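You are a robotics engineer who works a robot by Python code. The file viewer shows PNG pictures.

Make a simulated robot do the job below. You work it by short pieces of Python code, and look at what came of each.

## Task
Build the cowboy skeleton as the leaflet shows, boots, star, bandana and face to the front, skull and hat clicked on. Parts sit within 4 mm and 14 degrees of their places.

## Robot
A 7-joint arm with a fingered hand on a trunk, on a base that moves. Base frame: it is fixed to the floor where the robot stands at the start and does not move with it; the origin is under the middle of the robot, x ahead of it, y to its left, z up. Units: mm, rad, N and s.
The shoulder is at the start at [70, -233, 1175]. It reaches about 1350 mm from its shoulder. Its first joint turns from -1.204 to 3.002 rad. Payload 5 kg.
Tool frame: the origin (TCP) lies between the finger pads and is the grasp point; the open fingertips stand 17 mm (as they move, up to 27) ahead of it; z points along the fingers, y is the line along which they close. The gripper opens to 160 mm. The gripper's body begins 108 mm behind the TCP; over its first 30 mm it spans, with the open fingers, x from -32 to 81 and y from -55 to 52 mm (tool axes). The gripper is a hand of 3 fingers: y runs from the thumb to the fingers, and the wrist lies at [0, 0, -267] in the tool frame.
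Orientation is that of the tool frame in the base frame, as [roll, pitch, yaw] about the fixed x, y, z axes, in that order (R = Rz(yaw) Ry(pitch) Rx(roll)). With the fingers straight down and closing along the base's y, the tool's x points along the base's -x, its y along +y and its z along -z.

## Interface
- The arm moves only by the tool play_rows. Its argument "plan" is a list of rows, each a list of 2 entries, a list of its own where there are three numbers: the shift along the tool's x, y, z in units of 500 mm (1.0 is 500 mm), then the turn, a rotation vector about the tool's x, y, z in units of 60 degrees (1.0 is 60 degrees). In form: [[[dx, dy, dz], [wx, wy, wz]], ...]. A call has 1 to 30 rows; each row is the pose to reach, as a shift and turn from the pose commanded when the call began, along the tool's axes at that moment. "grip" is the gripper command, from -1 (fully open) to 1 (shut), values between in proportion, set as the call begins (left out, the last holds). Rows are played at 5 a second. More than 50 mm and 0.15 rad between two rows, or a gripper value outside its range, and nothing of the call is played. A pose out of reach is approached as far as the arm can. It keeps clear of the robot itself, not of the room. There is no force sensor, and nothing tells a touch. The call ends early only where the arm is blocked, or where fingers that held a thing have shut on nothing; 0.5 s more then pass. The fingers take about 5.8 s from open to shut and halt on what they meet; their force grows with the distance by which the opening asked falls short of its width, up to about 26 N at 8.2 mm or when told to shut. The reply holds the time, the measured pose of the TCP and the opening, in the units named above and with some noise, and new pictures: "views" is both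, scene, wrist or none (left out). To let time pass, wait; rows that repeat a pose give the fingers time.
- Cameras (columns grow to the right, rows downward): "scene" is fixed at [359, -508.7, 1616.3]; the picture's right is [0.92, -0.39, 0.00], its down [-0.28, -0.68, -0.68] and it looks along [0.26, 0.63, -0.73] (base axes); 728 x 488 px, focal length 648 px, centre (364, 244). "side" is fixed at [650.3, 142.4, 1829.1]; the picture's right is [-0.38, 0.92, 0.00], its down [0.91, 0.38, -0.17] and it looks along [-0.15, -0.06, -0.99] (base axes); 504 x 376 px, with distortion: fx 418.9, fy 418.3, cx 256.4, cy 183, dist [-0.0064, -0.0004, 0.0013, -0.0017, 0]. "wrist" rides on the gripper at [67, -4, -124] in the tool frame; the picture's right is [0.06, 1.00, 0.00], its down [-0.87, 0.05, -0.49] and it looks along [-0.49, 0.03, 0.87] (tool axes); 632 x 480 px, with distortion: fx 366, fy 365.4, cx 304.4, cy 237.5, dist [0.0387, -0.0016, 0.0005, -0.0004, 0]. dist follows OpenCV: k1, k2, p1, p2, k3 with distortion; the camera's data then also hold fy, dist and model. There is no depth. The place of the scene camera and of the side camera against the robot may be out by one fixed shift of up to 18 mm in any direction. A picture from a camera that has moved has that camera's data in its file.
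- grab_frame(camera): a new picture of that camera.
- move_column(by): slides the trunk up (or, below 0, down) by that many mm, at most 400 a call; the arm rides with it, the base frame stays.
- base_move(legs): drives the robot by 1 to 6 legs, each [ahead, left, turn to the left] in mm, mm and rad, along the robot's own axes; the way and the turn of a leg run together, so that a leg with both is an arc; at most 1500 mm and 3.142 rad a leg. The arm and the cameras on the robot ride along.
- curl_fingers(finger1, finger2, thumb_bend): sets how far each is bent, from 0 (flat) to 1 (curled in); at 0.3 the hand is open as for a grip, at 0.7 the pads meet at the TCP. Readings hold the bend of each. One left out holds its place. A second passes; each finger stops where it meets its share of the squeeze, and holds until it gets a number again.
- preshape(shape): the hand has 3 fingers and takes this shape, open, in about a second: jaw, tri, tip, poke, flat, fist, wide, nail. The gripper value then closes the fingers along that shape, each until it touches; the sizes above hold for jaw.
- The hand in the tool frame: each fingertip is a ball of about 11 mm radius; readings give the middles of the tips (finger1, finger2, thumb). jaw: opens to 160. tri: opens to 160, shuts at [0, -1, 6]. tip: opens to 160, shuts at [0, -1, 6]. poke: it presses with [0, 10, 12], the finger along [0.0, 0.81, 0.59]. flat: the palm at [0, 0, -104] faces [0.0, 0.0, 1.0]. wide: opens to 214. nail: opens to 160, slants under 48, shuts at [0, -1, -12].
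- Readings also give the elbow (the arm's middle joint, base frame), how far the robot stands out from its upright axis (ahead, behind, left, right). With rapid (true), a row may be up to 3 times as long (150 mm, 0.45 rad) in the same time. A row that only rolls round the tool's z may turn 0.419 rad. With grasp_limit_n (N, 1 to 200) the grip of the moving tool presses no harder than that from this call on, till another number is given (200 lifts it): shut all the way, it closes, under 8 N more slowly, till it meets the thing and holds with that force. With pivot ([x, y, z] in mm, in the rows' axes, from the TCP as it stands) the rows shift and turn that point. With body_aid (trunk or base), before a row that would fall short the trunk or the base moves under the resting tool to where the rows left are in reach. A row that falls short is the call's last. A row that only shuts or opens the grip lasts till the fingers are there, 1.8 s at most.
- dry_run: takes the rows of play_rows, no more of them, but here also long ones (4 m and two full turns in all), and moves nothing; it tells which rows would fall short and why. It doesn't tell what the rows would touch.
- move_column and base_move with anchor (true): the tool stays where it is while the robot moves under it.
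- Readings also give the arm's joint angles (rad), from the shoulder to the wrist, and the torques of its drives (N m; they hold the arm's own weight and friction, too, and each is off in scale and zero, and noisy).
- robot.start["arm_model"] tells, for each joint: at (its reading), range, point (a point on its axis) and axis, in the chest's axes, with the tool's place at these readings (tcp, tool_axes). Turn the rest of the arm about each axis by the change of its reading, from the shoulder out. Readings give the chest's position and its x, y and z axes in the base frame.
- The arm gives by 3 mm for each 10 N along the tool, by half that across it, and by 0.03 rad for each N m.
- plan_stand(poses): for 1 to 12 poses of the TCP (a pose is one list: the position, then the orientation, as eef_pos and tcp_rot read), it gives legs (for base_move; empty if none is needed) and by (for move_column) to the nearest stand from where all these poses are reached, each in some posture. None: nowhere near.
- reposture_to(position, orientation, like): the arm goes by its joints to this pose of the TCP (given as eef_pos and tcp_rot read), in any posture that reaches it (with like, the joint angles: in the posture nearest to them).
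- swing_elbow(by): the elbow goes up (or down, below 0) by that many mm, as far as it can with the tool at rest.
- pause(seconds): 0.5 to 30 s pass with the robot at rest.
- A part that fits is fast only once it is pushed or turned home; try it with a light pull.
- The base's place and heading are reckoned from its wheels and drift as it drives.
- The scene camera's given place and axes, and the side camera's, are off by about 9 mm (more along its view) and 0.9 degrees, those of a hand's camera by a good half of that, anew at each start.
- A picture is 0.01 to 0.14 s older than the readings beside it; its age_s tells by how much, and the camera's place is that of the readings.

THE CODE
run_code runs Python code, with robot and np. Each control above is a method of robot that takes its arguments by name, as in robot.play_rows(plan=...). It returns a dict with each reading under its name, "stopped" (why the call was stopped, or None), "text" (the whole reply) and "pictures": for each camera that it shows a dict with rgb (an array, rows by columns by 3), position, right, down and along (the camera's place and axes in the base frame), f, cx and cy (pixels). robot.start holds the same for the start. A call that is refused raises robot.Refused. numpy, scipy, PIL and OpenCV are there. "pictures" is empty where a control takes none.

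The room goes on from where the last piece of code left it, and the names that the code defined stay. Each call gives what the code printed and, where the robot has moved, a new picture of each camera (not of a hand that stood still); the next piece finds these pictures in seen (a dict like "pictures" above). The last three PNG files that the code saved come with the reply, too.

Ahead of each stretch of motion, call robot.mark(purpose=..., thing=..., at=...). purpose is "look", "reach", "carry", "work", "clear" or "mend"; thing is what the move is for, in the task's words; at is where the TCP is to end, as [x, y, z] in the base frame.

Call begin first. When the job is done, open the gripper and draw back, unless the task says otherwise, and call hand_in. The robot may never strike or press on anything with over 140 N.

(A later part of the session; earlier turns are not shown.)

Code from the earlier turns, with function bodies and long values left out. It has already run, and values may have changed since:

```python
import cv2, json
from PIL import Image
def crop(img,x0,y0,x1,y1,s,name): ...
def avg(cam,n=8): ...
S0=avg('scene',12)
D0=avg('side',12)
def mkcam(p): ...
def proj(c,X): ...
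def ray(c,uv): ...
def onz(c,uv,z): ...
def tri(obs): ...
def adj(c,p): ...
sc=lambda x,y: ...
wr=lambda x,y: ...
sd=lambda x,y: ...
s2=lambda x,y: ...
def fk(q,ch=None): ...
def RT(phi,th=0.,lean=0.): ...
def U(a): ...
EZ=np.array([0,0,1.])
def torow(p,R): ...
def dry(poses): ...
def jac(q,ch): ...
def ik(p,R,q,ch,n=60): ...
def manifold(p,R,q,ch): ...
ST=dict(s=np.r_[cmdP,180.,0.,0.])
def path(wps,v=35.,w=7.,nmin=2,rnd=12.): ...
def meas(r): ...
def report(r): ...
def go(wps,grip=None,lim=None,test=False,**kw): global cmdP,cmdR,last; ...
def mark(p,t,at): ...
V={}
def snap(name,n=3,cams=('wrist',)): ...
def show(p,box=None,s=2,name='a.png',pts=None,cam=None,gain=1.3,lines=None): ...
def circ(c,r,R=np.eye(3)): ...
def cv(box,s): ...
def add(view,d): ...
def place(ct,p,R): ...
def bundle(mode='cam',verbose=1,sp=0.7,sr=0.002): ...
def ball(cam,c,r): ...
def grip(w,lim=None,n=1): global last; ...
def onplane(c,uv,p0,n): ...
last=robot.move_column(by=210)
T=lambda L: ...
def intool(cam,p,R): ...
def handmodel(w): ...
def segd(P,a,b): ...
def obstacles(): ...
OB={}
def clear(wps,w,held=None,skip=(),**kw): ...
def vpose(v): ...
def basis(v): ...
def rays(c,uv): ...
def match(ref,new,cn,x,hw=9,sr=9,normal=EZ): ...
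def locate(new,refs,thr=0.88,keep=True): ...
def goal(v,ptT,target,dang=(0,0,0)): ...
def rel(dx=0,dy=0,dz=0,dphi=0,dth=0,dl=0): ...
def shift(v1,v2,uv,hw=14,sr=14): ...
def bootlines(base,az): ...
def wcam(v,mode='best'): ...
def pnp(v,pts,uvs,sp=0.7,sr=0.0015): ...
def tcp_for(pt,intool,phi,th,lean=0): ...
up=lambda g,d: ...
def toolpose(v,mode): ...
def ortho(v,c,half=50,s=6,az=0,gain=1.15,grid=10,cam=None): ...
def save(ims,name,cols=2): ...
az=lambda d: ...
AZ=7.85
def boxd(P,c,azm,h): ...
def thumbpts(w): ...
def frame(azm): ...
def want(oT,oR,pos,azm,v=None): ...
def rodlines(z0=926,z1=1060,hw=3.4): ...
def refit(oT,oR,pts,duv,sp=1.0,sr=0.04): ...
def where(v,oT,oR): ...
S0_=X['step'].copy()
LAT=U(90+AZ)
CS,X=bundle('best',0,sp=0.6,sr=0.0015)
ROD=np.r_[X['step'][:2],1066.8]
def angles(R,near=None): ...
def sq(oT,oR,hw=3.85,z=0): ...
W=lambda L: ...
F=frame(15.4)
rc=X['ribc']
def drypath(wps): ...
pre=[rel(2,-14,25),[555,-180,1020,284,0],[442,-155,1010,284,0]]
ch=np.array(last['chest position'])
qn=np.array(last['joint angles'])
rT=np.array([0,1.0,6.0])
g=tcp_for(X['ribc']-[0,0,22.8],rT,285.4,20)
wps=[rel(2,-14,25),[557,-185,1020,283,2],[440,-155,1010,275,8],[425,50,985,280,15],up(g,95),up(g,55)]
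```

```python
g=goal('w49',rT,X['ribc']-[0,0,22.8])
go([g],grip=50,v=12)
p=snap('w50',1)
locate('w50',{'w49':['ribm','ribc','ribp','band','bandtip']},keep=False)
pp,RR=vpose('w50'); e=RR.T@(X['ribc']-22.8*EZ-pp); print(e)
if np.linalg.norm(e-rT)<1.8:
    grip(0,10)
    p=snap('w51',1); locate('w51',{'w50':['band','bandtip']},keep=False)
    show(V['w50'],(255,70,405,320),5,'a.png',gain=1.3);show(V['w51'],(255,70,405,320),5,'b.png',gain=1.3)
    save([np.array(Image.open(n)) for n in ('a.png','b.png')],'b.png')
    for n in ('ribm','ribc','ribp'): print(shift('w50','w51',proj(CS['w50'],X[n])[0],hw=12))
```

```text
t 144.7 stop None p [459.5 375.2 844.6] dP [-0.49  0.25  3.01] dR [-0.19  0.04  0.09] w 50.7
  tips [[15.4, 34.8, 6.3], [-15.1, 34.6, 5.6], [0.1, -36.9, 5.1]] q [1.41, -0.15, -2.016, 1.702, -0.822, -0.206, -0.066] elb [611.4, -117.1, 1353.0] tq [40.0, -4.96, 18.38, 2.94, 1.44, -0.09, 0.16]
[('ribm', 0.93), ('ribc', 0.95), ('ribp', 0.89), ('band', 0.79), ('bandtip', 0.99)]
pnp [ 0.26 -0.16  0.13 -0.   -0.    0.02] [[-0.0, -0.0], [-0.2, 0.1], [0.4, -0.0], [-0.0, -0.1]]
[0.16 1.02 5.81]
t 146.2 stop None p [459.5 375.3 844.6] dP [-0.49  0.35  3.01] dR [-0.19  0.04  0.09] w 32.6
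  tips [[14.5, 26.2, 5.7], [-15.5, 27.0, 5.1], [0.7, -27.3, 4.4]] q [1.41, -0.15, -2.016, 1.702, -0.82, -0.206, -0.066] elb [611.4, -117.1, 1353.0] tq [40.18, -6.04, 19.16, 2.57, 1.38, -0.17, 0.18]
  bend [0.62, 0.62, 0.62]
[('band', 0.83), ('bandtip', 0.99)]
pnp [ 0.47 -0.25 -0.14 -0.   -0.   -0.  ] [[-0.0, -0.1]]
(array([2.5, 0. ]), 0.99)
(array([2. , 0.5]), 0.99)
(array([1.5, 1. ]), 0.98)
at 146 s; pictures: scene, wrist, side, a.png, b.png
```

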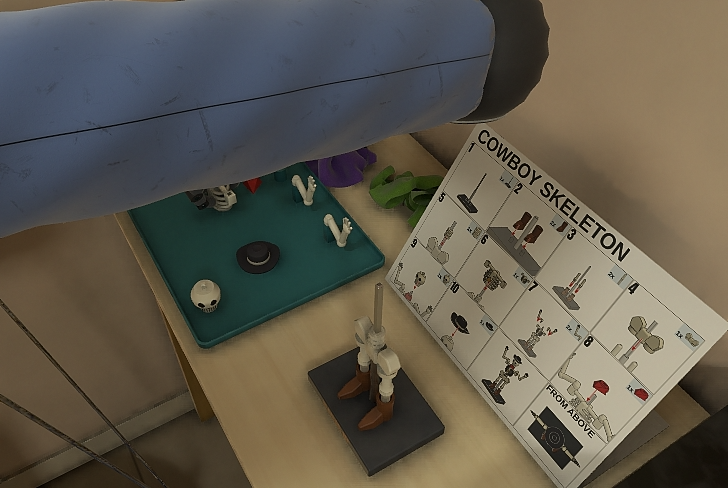

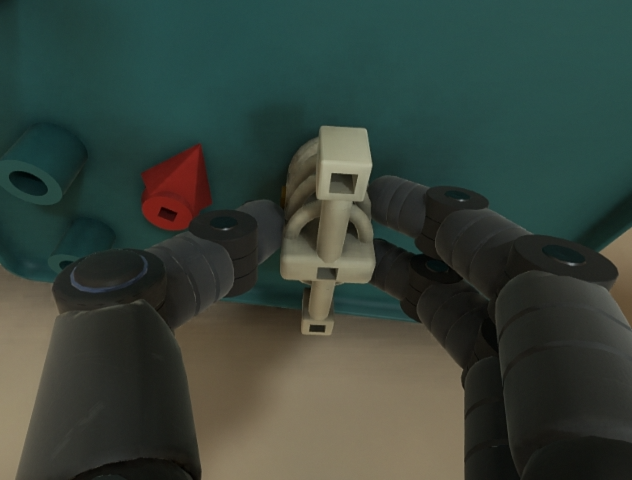

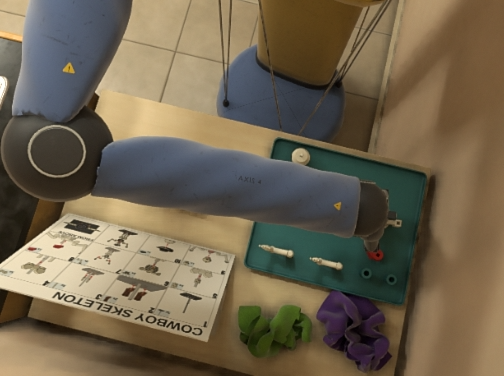

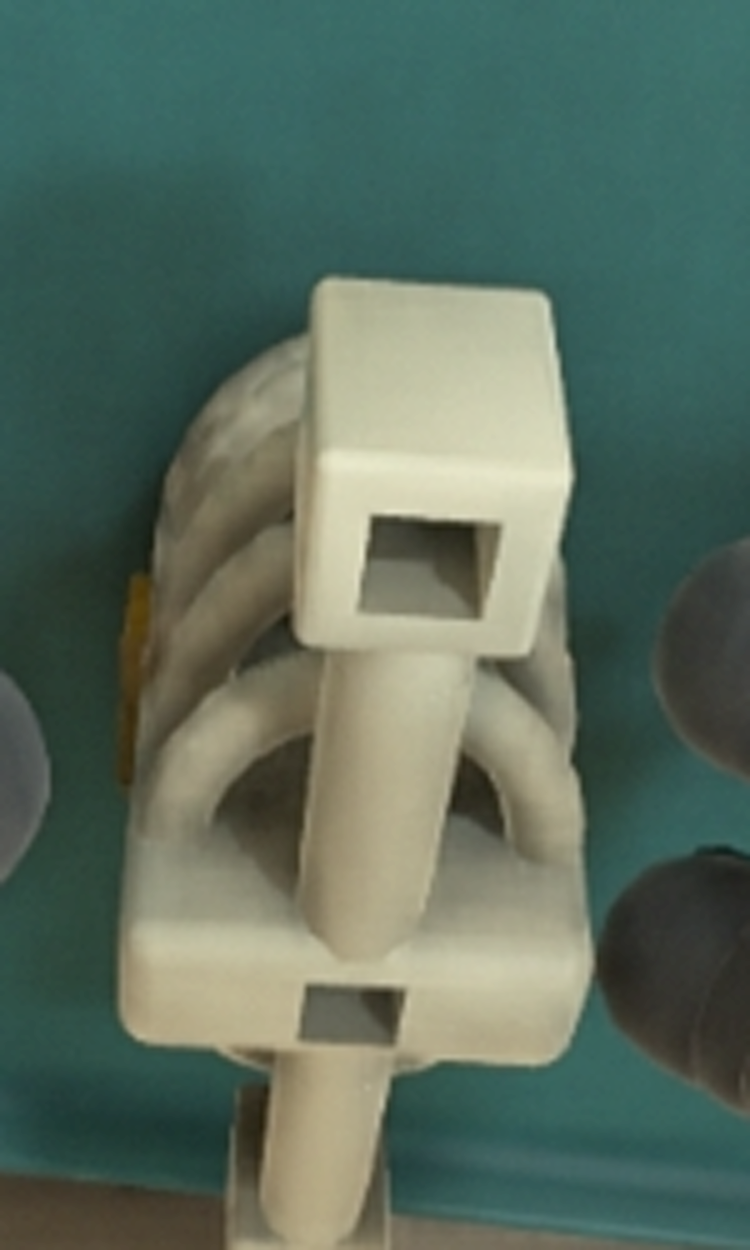

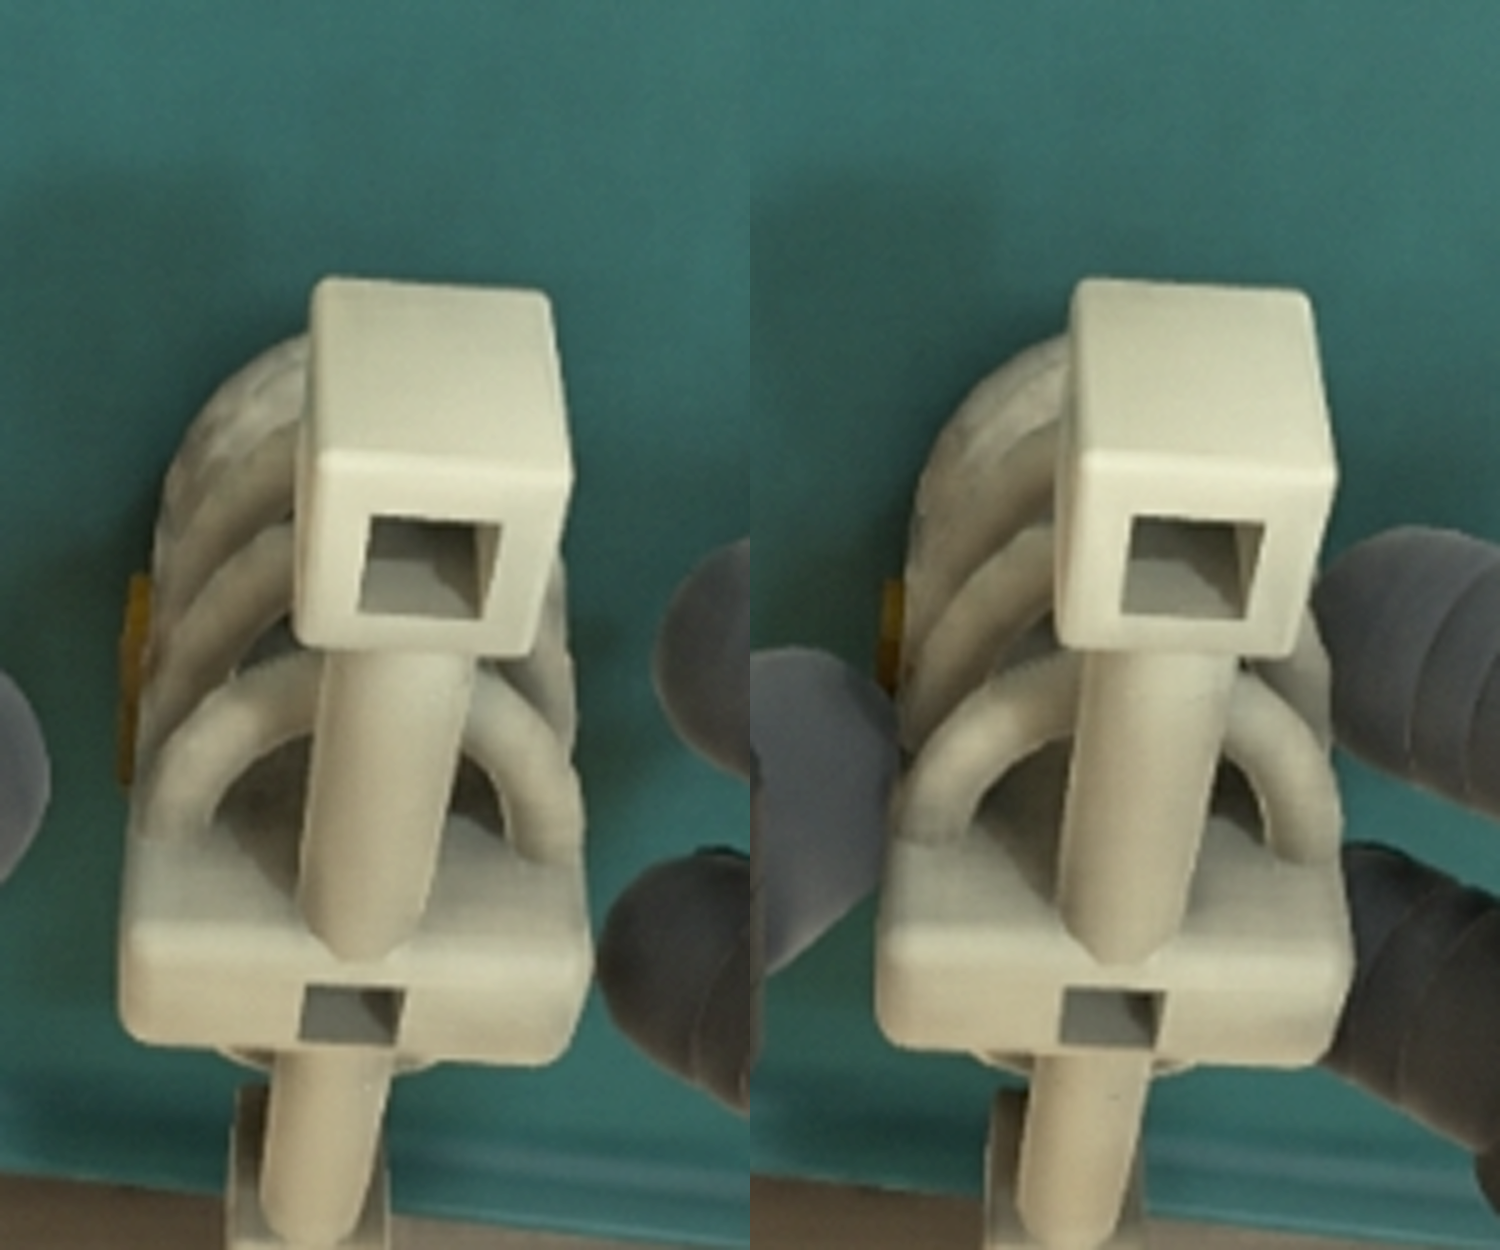

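```python
pp,RR=vpose('w50'); oT=RR.T@(X['ribc']-pp); oR=RR.T@F; oT0,oR0=oT.copy(),oR.copy()
an=angles(frame(180+AZ)@oR.T,[457.85,20,0]); h=tcp_for(ROD+[0,0,56+18]+26*U(180+AZ),oT,*an); print(h)
wps=[rel(0,0,60),np.r_[510,20,1120,h[3:]-[25,0,0]],h]
clear(wps,33,v=30,rnd=15)
if drypath(wps+[h+np.r_[26*U(AZ)-[0,0,10],0,0,0],h+np.r_[26*U(AZ)-[0,0,105],0,0,0]]):
    mark('carry','ribcage',ROD-[0,0,48])
    go(wps,v=30,w=7.6,rnd=15)
    p=snap('w52',2,cams=('wrist','scene','side'))
    locate('w52',{'w19':['c3','c4']},keep=False,thr=.8)
    pp,RR=vpose('w52')
    show(p,(230,0,440,350),4,cam=CS['w52'],lines=[sq(ROD,frame(AZ),2)]+[W(sq(oT+oR[:,1]*d,oR)) for d in (-45.7,0,45.7)],gain=1.2)
    show(V['w52_S'],(290,170,460,450),5,'b.png',gain=1.3)
```

```text
[ 525.66 -103.48 1121.92  457.93   19.82   -0.09]
{'rod': (np.float64(31.3), 0.99, [15.0, 28.0, 6.0])}
28 every row is in reach
t 152.9 stop None p [ 524.1 -103.6 1123.5] dP [-1.56 -0.12  1.58] dR [ 0.16  0.08 -0.32] w 32.6
  tips [[14.5, 26.2, 5.7], [-15.5, 27.0, 5.1], [-0.4, -26.5, 3.8]] q [2.257, 0.091, -2.32, 2.318, -0.997, 0.229, -2.887] elb [522.2, -257.7, 1796.1] tq [36.15, 2.83, 9.43, -3.32, -1.16, 0.11, 0.29]
[('c3', 0.87), ('c4', 0.99)]
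pnp [-1.11 -0.94 -0.22 -0.06  0.05 -0.11] [[-4.6, 1.5], [0.5, -1.0]]
at 153 s; pictures: scene, wrist, side, a.png, b.png
```

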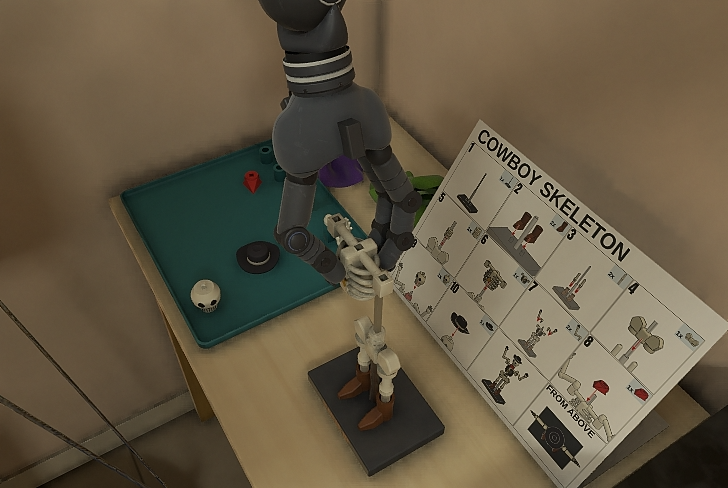

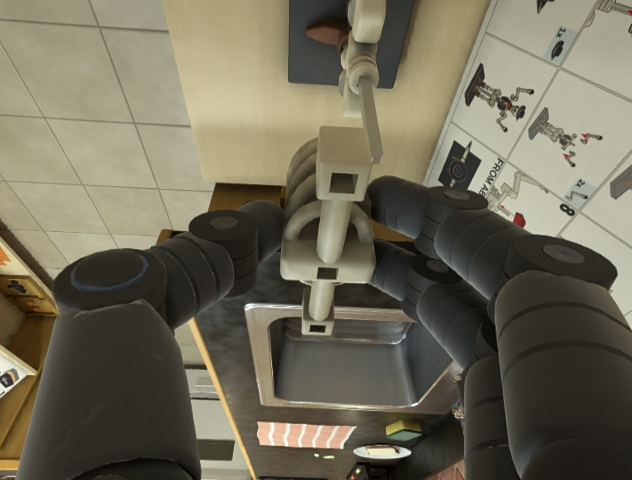

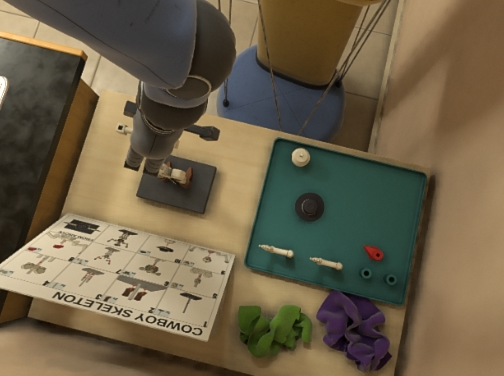

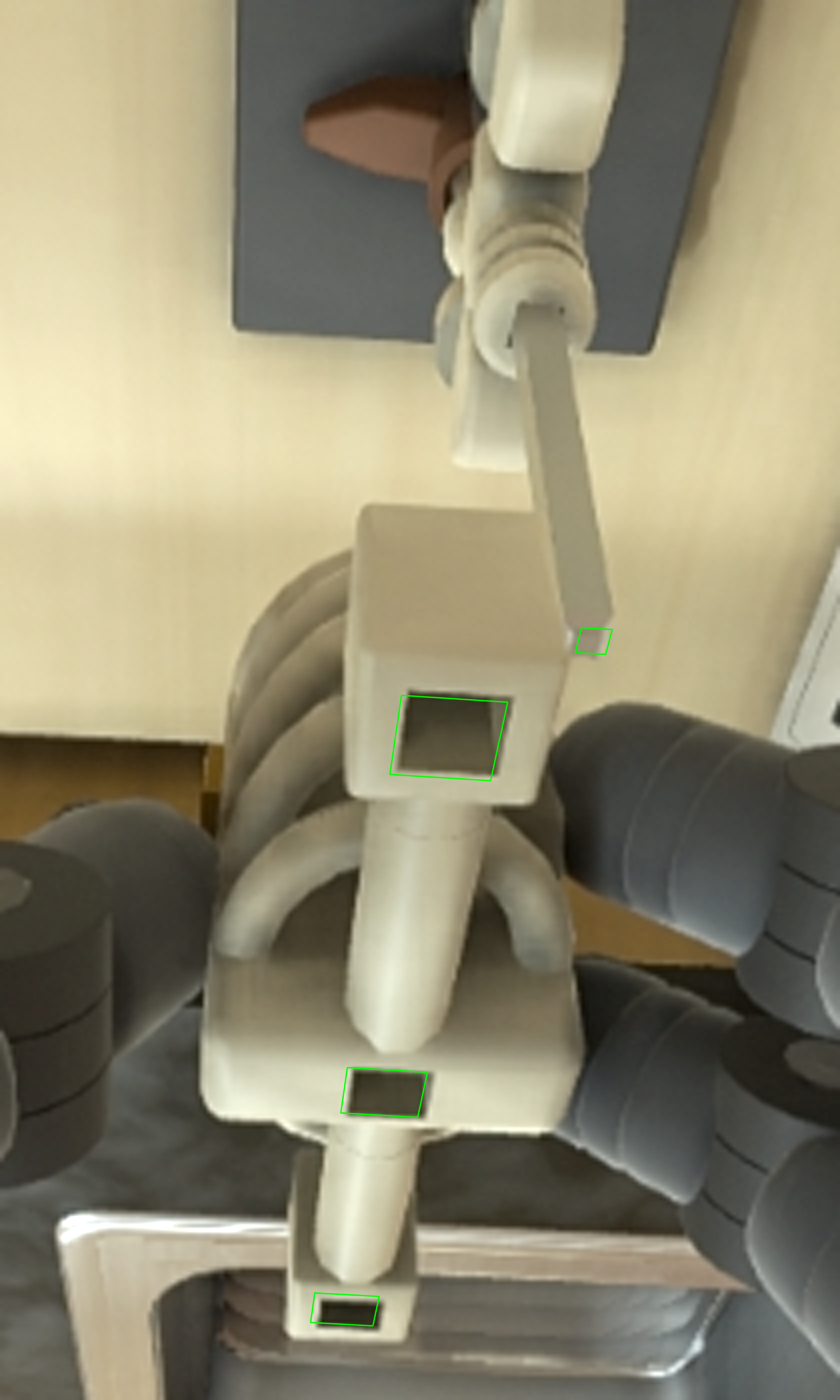

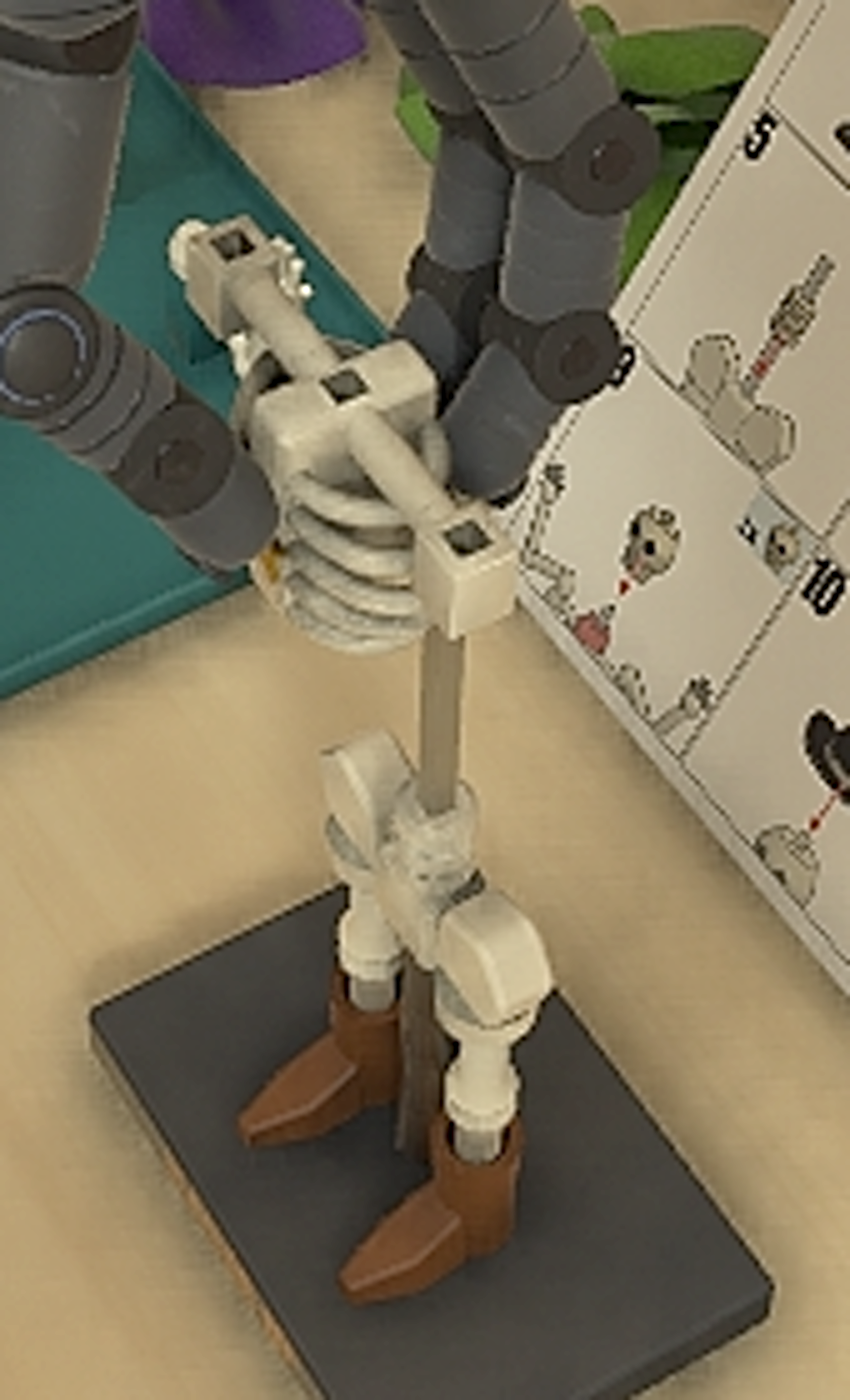

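```python
a=cv((230,0),4);b=cv((290,170),5)
add('w52',dict(c4=a(233,329),c3=a(654,354),rod=a(590,643),h1=a(452,734),h2=a(388,1094),h3=a(349,1313)))
add('S',dict(h1=b(232,245),h2=b(344,385),h3=b(469,538)))
locate('w43',{'w33':['c2','ribp'],'w5':['c4']}); add('w43',dict(rod=cv((280,140),11)(535,446)))
locate('w48',{'w43':['c4']}); add('w48',dict(rod=cv((315,410),14)(455,490)))
locate('w49',{'w23':['ribc','ribp','band']}); locate('w50',{'w49':['ribm','ribc','ribp','bandtip']})
CSold=dict(CS); CS_,X=bundle('best',0,sp=0.6,sr=0.0015); CS.update(CS_)
print(CS['T']['C'],X['rod'],X['step'],X['h1'],X['h2'],X['h3'],vpose('w52')[0]-ST['s'][:3])
pp,RR=vpose('w50'); F=frame(az(X['ribp']-X['ribm'])-90); oT0=RR.T@(X['ribc']-pp); oR0=RR.T@F
pts=[(0,-45.7,0),(0,0,0),(0,45.7,0)]
du=[shift('w50','w52',proj(CS['T'],oT0+oR0@np.array(q))[0],hw=9)[0] for q in pts]; print(du)
show(V['w50'],(270,110,390,345),6,'a.png',gain=1.3);show(V['w52'],(270,110,390,345),6,'b.png',gain=1.3)
save([np.array(Image.open(n)) for n in ('a.png','b.png')],'b.png')
show(V['w52'],(355,140,395,175),20,'a.png',gain=1.3)
```

```text
[('c2', 0.97), ('ribp', 0.89), ('c4', 0.94)]
pnp [-0.06 -0.72 -0.18 -0.08 -0.    0.03] [[0.3, 0.2], [-0.1, -0.1], [-0.1, -0.3]]
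[('c4', 0.99)]
pnp [-0.24 -0.24  0.08 -0.01  0.01 -0.  ] [[0.1, -0.0]]
[('ribc', 0.94), ('ribp', 0.95), ('band', 0.98)]
pnp [ 0.67  0.16  0.09  0.   -0.01 -0.01] [[0.1, 0.0], [-0.1, -0.0], [-0.1, 0.0]]
[('ribm', 0.92), ('ribc', 0.95), ('ribp', 0.89), ('bandtip', 0.99)]
pnp [ 0.37  0.23 -0.08 -0.    0.03  0.02] [[-0.1, -0.0], [-0.2, 0.1], [0.2, 0.1], [0.2, -0.1]]
best cost 69.15471666090373
[  74.64  -11.71 -133.42] [ 553.2  -101.49 1066.7 ] [ 553.   -101.8   926.81] [ 520.17  -59.15 1141.12] [ 526.37 -104.51 1141.21] [ 532.73 -150.21 1141.03] [-0.85 -0.18  1.39]
[array([ 1.75, -0.5 ]), array([1.75, 0.5 ]), array([1.75, 1.25])]
at 153 s; pictures: b.png, a.png
```

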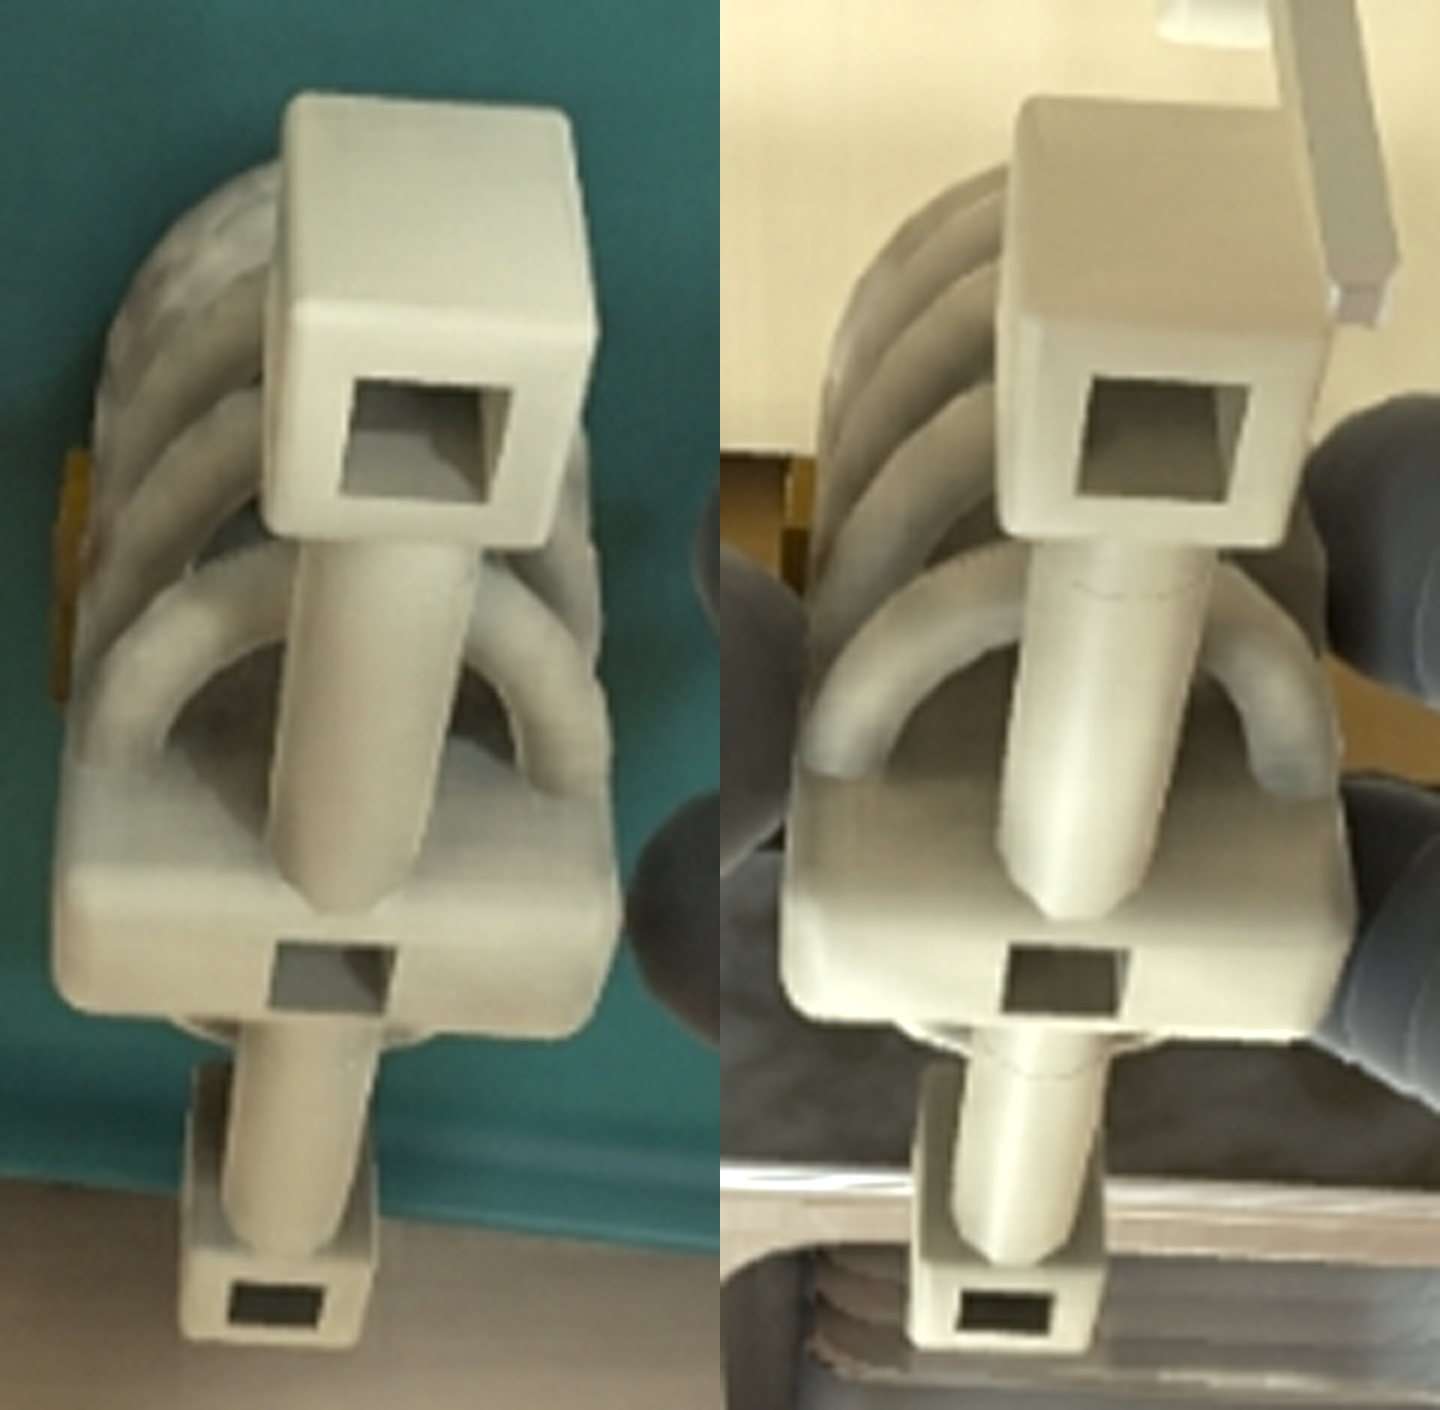

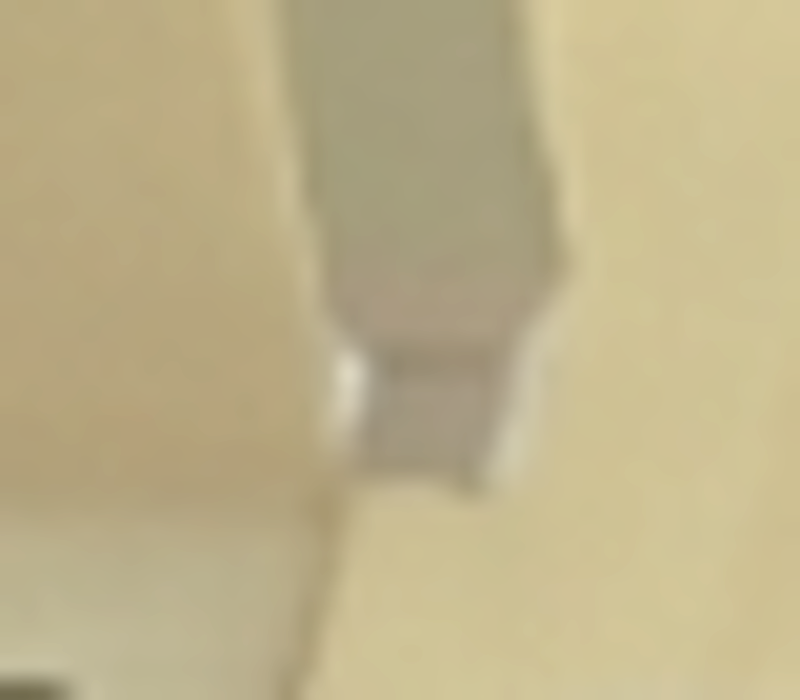

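```python
pts=[(0,-45.7,0),(0,0,0),(0,45.7,0),(0,-53,-19),(17,-8,-45),(8,-25,-53)]
oT,oR=refit(oT0,oR0,pts,np.array([(17,-1),(13,1.5),(11,7.5),(13,4),(5,np.nan),(np.nan,7)])/6)
c=where('w52',oT,oR); print(c-X['h2'])
ROD=X['rod'].copy()
def want(oT,oR,pos,azm,v):
    Rt=frame(azm)@oR.T; p,R=vpose(v); s=V[v]['state']; an=angles(Rt@R.T@RT(*s[3:]),s[3:]); return goal(v,oT,pos,an-s[3:])
g=want(oT,oR,ROD+[0,0,59.5],180+AZ,'w52'); print(g-ST['s'])
if np.linalg.norm(c-X['h2'])<1.5:
    go([up(g,6),g],v=8,rnd=2)
    snap('w53',1,cams=('wrist','scene')); locate('w53',{'w52':['c3','c4']},keep=False); e=where('w53',oT,oR)-ROD; print(e)
    pp,RR=vpose('w53')
    show(V['w53_S'],(330,200,430,340),9,'b.png',gain=1.3,cam=CS['S'],lines=[sq(ROD+[0,0,e[2]]+LAT*d,frame(AZ)) for d in (-45.7,0,45.7)])
```

```text
refit [-0.24  0.89  0.13  0.52 -0.58 -0.04] [ 0.1  0.   0.   0.2 -0.1 -0.2 -0.1 -0.2  0.1  0.   0.   0.1]
obj [ 527.14 -105.17 1140.61] az -172.34 up [0.67 0.43]
[ 0.77 -0.66 -0.6 ]
[ 26.25   3.8  -14.43  -0.07  -0.34  -0.76]
t 154.5 stop None p [ 550.5  -99.1 1108.3] dP [-1.41  0.58  0.81] dR [-0.06  0.01 -0.12] w 32.6
  tips [[14.5, 26.2, 5.7], [-15.5, 27.0, 5.1], [-0.4, -26.5, 3.8]] q [2.227, 0.087, -2.344, 2.267, -1.0, 0.202, -2.93] elb [531.3, -254.0, 1777.2] tq [37.86, 3.24, 10.13, -2.96, -1.07, -0.12, 0.24]
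[('c3', 1.0), ('c4', 1.0)]
pnp [-0.32 -0.66  0.32 -0.05  0.02 -0.01] [[-0.0, 0.1], [-0.1, 0.1]]
obj [ 553.   -102.04 1126.25] az -171.95 up [-0.12  0.28]
[-0.2  -0.55 59.55]
at 155 s; pictures: scene, wrist, side, b.png
```

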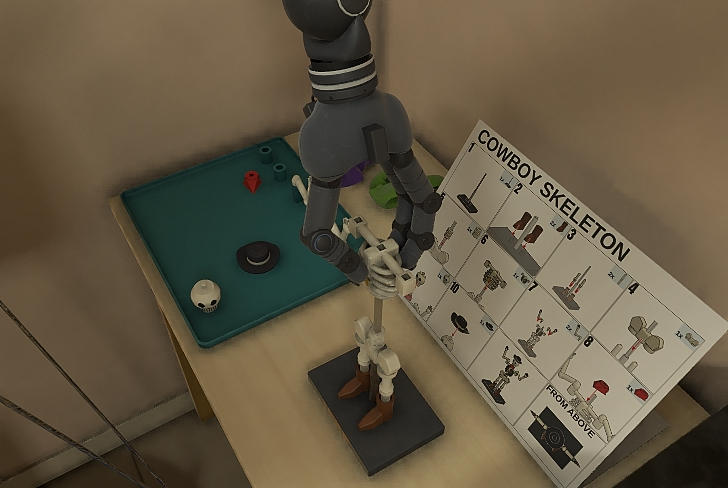

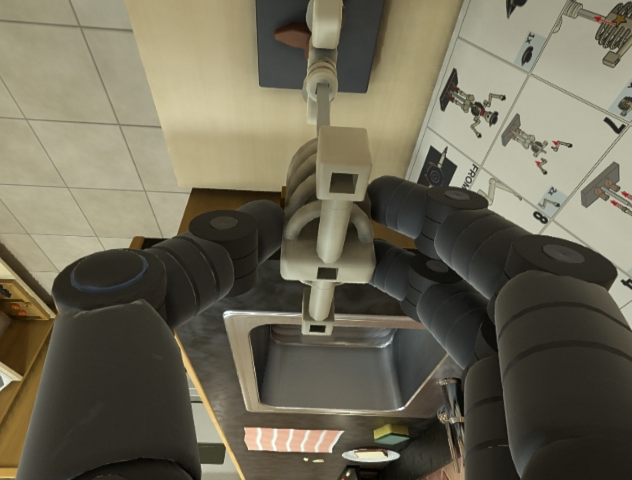

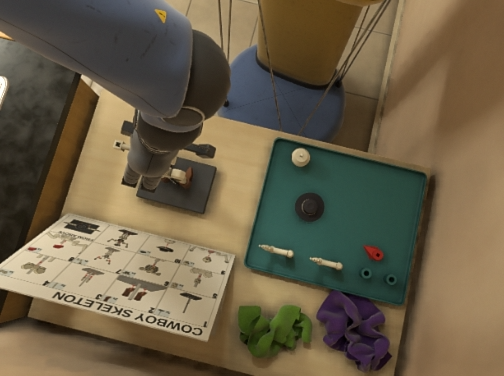

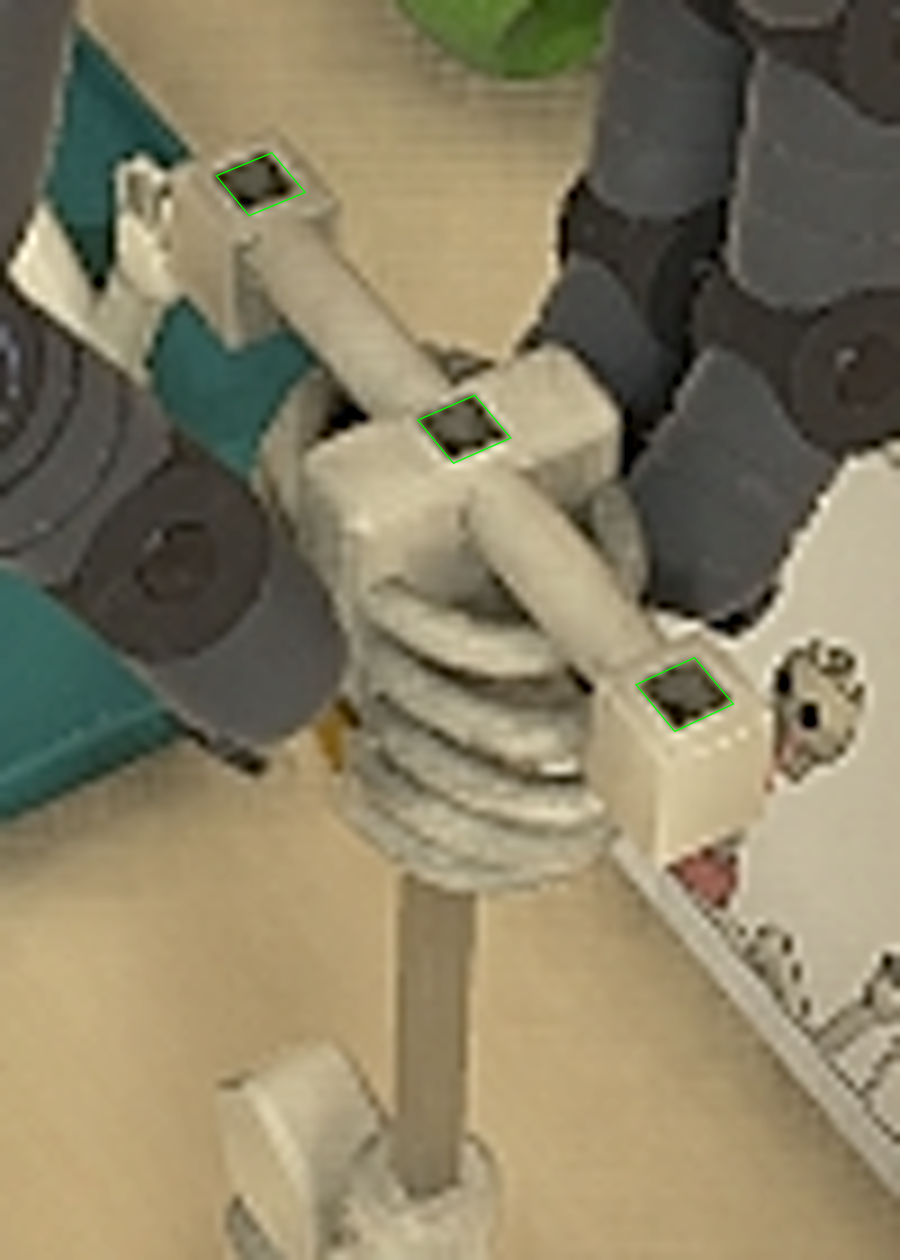

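```python
def slide(name,ref,refs,dz,v,corr=(0,0),pts=((342,184),(317,329)),cams=('wrist',)):
    go([rel(corr[0],corr[1],max(dz,-3)),rel(corr[0],corr[1],dz)],v=v,rnd=0)
    snap(name,1,cams=cams); locate(name,refs,keep=False); e=where(name,oT,oR)-ROD
    sh=[shift(ref,name,q,hw=12) for q in pts]; print('   e',e,sh); return e,max(np.abs(s[0]).max() for s in sh)
e1,m=slide('w54','w53',{'w52':['c3','c4']},-14,3,(0.4,0.5))
if abs(e1[2]-e[2]+14)<1 and m<2.5:
    e2,m=slide('w55','w53',{'w52':['c3','c4']},-28,6)
    if abs(e2[2]-e1[2]+28)<1 and m<3.5:
        e3,m=slide('w56','w53',{'w52':['c3','c4']},-40,8,cams=('wrist','scene'))
```

```text
t 156.5 stop None p [ 550.9  -98.5 1094.9] dP [-1.41  0.68  1.41] dR [-0.05 -0.05 -0.1 ] w 32.6
  tips [[14.5, 26.2, 5.7], [-15.5, 27.0, 5.1], [-0.4, -26.5, 3.8]] q [2.203, 0.079, -2.351, 2.26, -0.998, 0.18, -2.925] elb [539.6, -248.2, 1765.7] tq [37.58, 2.45, 9.39, -2.18, -0.9, -0.04, 0.13]
[('c3', 1.0), ('c4', 0.99)]
pnp [-0.25 -0.4   0.06 -0.03  0.02  0.  ] [[-0.2, -0.1], [0.1, 0.2]]
obj [ 553.64 -101.03 1112.61] az -171.92 up [-0.17  0.24]
   e [ 0.44  0.46 45.91] [(array([ 0.25, -0.5 ]), 0.99), (array([0.  , 0.25]), 0.99)]
t 158.3 stop None p [ 550.6  -99.4 1068.1] dP [-1.71 -0.22  2.61] dR [-0.06  0.01 -0.12] w 32.6
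  tips [[14.5, 26.2, 5.7], [-15.5, 27.0, 5.1], [-0.4, -26.5, 3.8]] q [2.159, 0.059, -2.379, 2.246, -0.986, 0.136, -2.918] elb [553.2, -239.3, 1743.9] tq [39.55, 3.25, 8.96, -2.57, -0.85, -0.06, 0.17]
[('c3', 1.0), ('c4', 1.0)]
pnp [-0.1  -0.05  0.16 -0.01  0.01  0.01] [[0.1, -0.1], [-0.2, 0.2]]
obj [ 553.65 -101.05 1084.64] az -171.93 up [-0.13  0.23]
   e [ 0.45  0.44 17.94] [(array([ 0.25, -0.5 ]), 0.99), (array([0., 0.]), 0.86)]
t 160.1 stop None p [ 550.8  -98.6 1027.4] dP [-1.51  0.58  1.91] dR [-0.06  0.01 -0.12] w 32.5
  tips [[14.5, 26.2, 5.7], [-15.5, 27.0, 5.1], [0.2, -27.3, 4.3]] q [2.056, 0.075, -2.363, 2.217, -1.042, 0.068, -2.922] elb [581.7, -248.0, 1694.1] tq [40.25, 3.06, 11.37, -1.5, -0.59, -0.41, 0.14]
[('c3', 0.91), ('c4', 1.0)]
pnp [-0.1  -0.66  0.09 -0.03 -0.   -0.02] [[-0.3, 0.2], [0.2, -0.1]]
obj [ 553.73 -101.25 1044.82] az -171.96 up [-0.14  0.25]
   e [  0.53   0.24 -21.88] [(array([-1.  ,  0.75]), 0.99), (array([-0.75,  0.  ]), 0.81)]
at 160 s; pictures: scene, wrist, side
```

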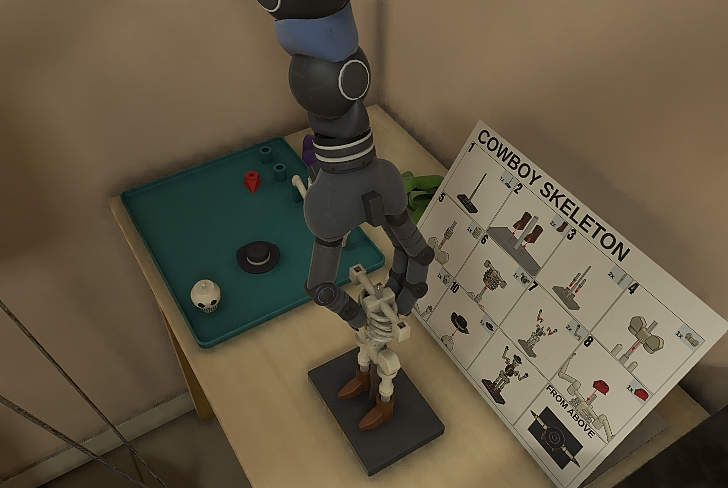

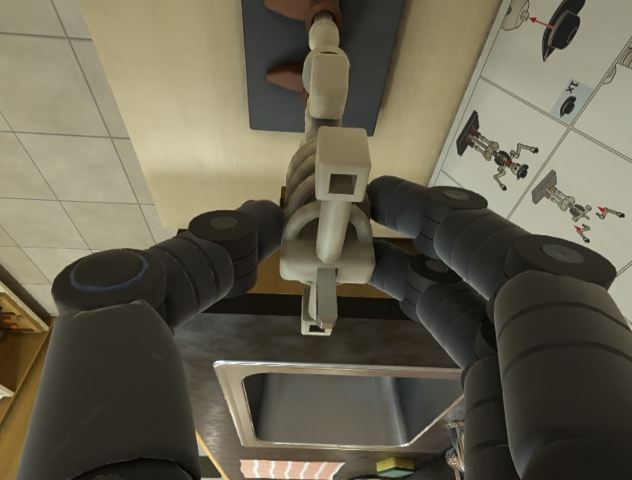

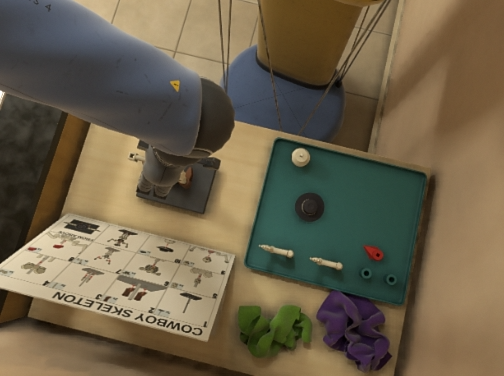

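```python
e4,m=slide('w57','w56',{'w52':['c3','c4']},-9,3,(-0.4,-0.2))
mark('clear','ribcage',rel(0,20,60))
grip(52)
p=snap('w58',2,cams=('wrist','scene')); locate('w58',{'w52':['c3','c4']})
show(p,(255,110,405,360),5,'a.png',cam=CS['w58'],lines=[sq(np.r_[ROD[:2],1036.5]+LAT*d,frame(AZ)) for d in (-45.7,0,45.7)],gain=1.2)
show(V['w58_S'],(330,250,430,390),9,'b.png',gain=1.3,cam=CS['S'],lines=[sq(np.r_[ROD[:2],1036.5]+LAT*d,frame(AZ)) for d in (-45.7,0,45.7)])
def planeview(v,c,ex,ey,half=50,s=7,gain=1.1,grid=10):
    cam=CS[v]; im={'S':S0,'D':D0}.get(v,V.get(v))['rgb']
    g=(np.arange(2*half*s)+.5)/s-half; gx,gy=np.meshgrid(g,-g)
    m=(proj(cam,np.array(c)+gx.reshape(-1,1)*ex+gy.reshape(-1,1)*ey)-.5).astype(np.float32).reshape(len(g),len(g),2)
    o=(255*np.clip(cv2.remap(im,m[...,0],m[...,1],cv2.INTER_CUBIC)/255.*gain,0,1)**.85).astype(np.uint8); ov=o.copy()
    for k in np.arange(-(half//grid)*grid,half+1,grid):
        j=int((k+half)*s); col=(255,0,255) if k==0 else (0,255,0); cv2.line(ov,(j,0),(j,len(g)),col,1);cv2.line(ov,(0,j),(len(g),j),col,1)
    return cv2.addWeighted(o,.6,ov,.4,0)
AA=az(X['arm2']-X['arm1'])+360; print(AA,X['arm1'],X['arm2'])
save([planeview(v,X['arm1']+30*U(AA),U(AA),EZ) for v in ('W0','w1','w9')]+[planeview('w4',X['arm2']+30*U(AA),U(AA),EZ)],'c.png')
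```

```text
t 161.5 stop None p [ 550.2  -99.5 1019.8] dP [-1.71 -0.12  3.31] dR [-0.05 -0.05 -0.1 ] w 32.5
  tips [[14.5, 26.2, 5.7], [-15.5, 27.0, 5.1], [0.2, -27.3, 4.3]] q [2.042, 0.072, -2.37, 2.213, -1.04, 0.054, -2.92] elb [583.7, -246.4, 1686.8] tq [39.22, 2.53, 9.19, -0.4, -0.7, 0.02, 0.17]
[('c3', 0.88), ('c4', 1.0)]
pnp [-0.03 -0.45  0.15 -0.02 -0.01 -0.03] [[-0.1, 0.4], [0.1, -0.2]]
obj [ 553.16 -101.71 1036.21] az -171.95 up [-0.21  0.24]
   e [ -0.04  -0.22 -30.49] [(array([0.5 , 0.25]), 0.99), (array([0.25, 0.5 ]), 0.74)]
t 162.7 stop None p [ 550.6  -99.5 1018.1] dP [-1.31 -0.12  1.61] dR [-0.05 -0.05 -0.1 ] w 51.6
  tips [[15.1, 35.6, 5.4], [-14.9, 35.9, 5.5], [-0.1, -37.9, 4.5]] q [2.04, 0.07, -2.372, 2.211, -1.04, 0.052, -2.92] elb [583.1, -246.0, 1684.5] tq [40.04, 2.8, 9.81, -1.19, -0.92, -0.01, 0.12]
  bend [0.57, 0.57, 0.57]
[('c3', 0.9), ('c4', 1.0)]
pnp [-0.39 -0.42 -0.09 -0.02  0.   -0.04] [[-0.4, 0.3], [0.2, -0.3]]
278.9793351511889 [589.73 330.54 854.  ] [607.73 216.62 853.78]
at 163 s; pictures: scene, wrist, side, a.png, b.png, c.png
```

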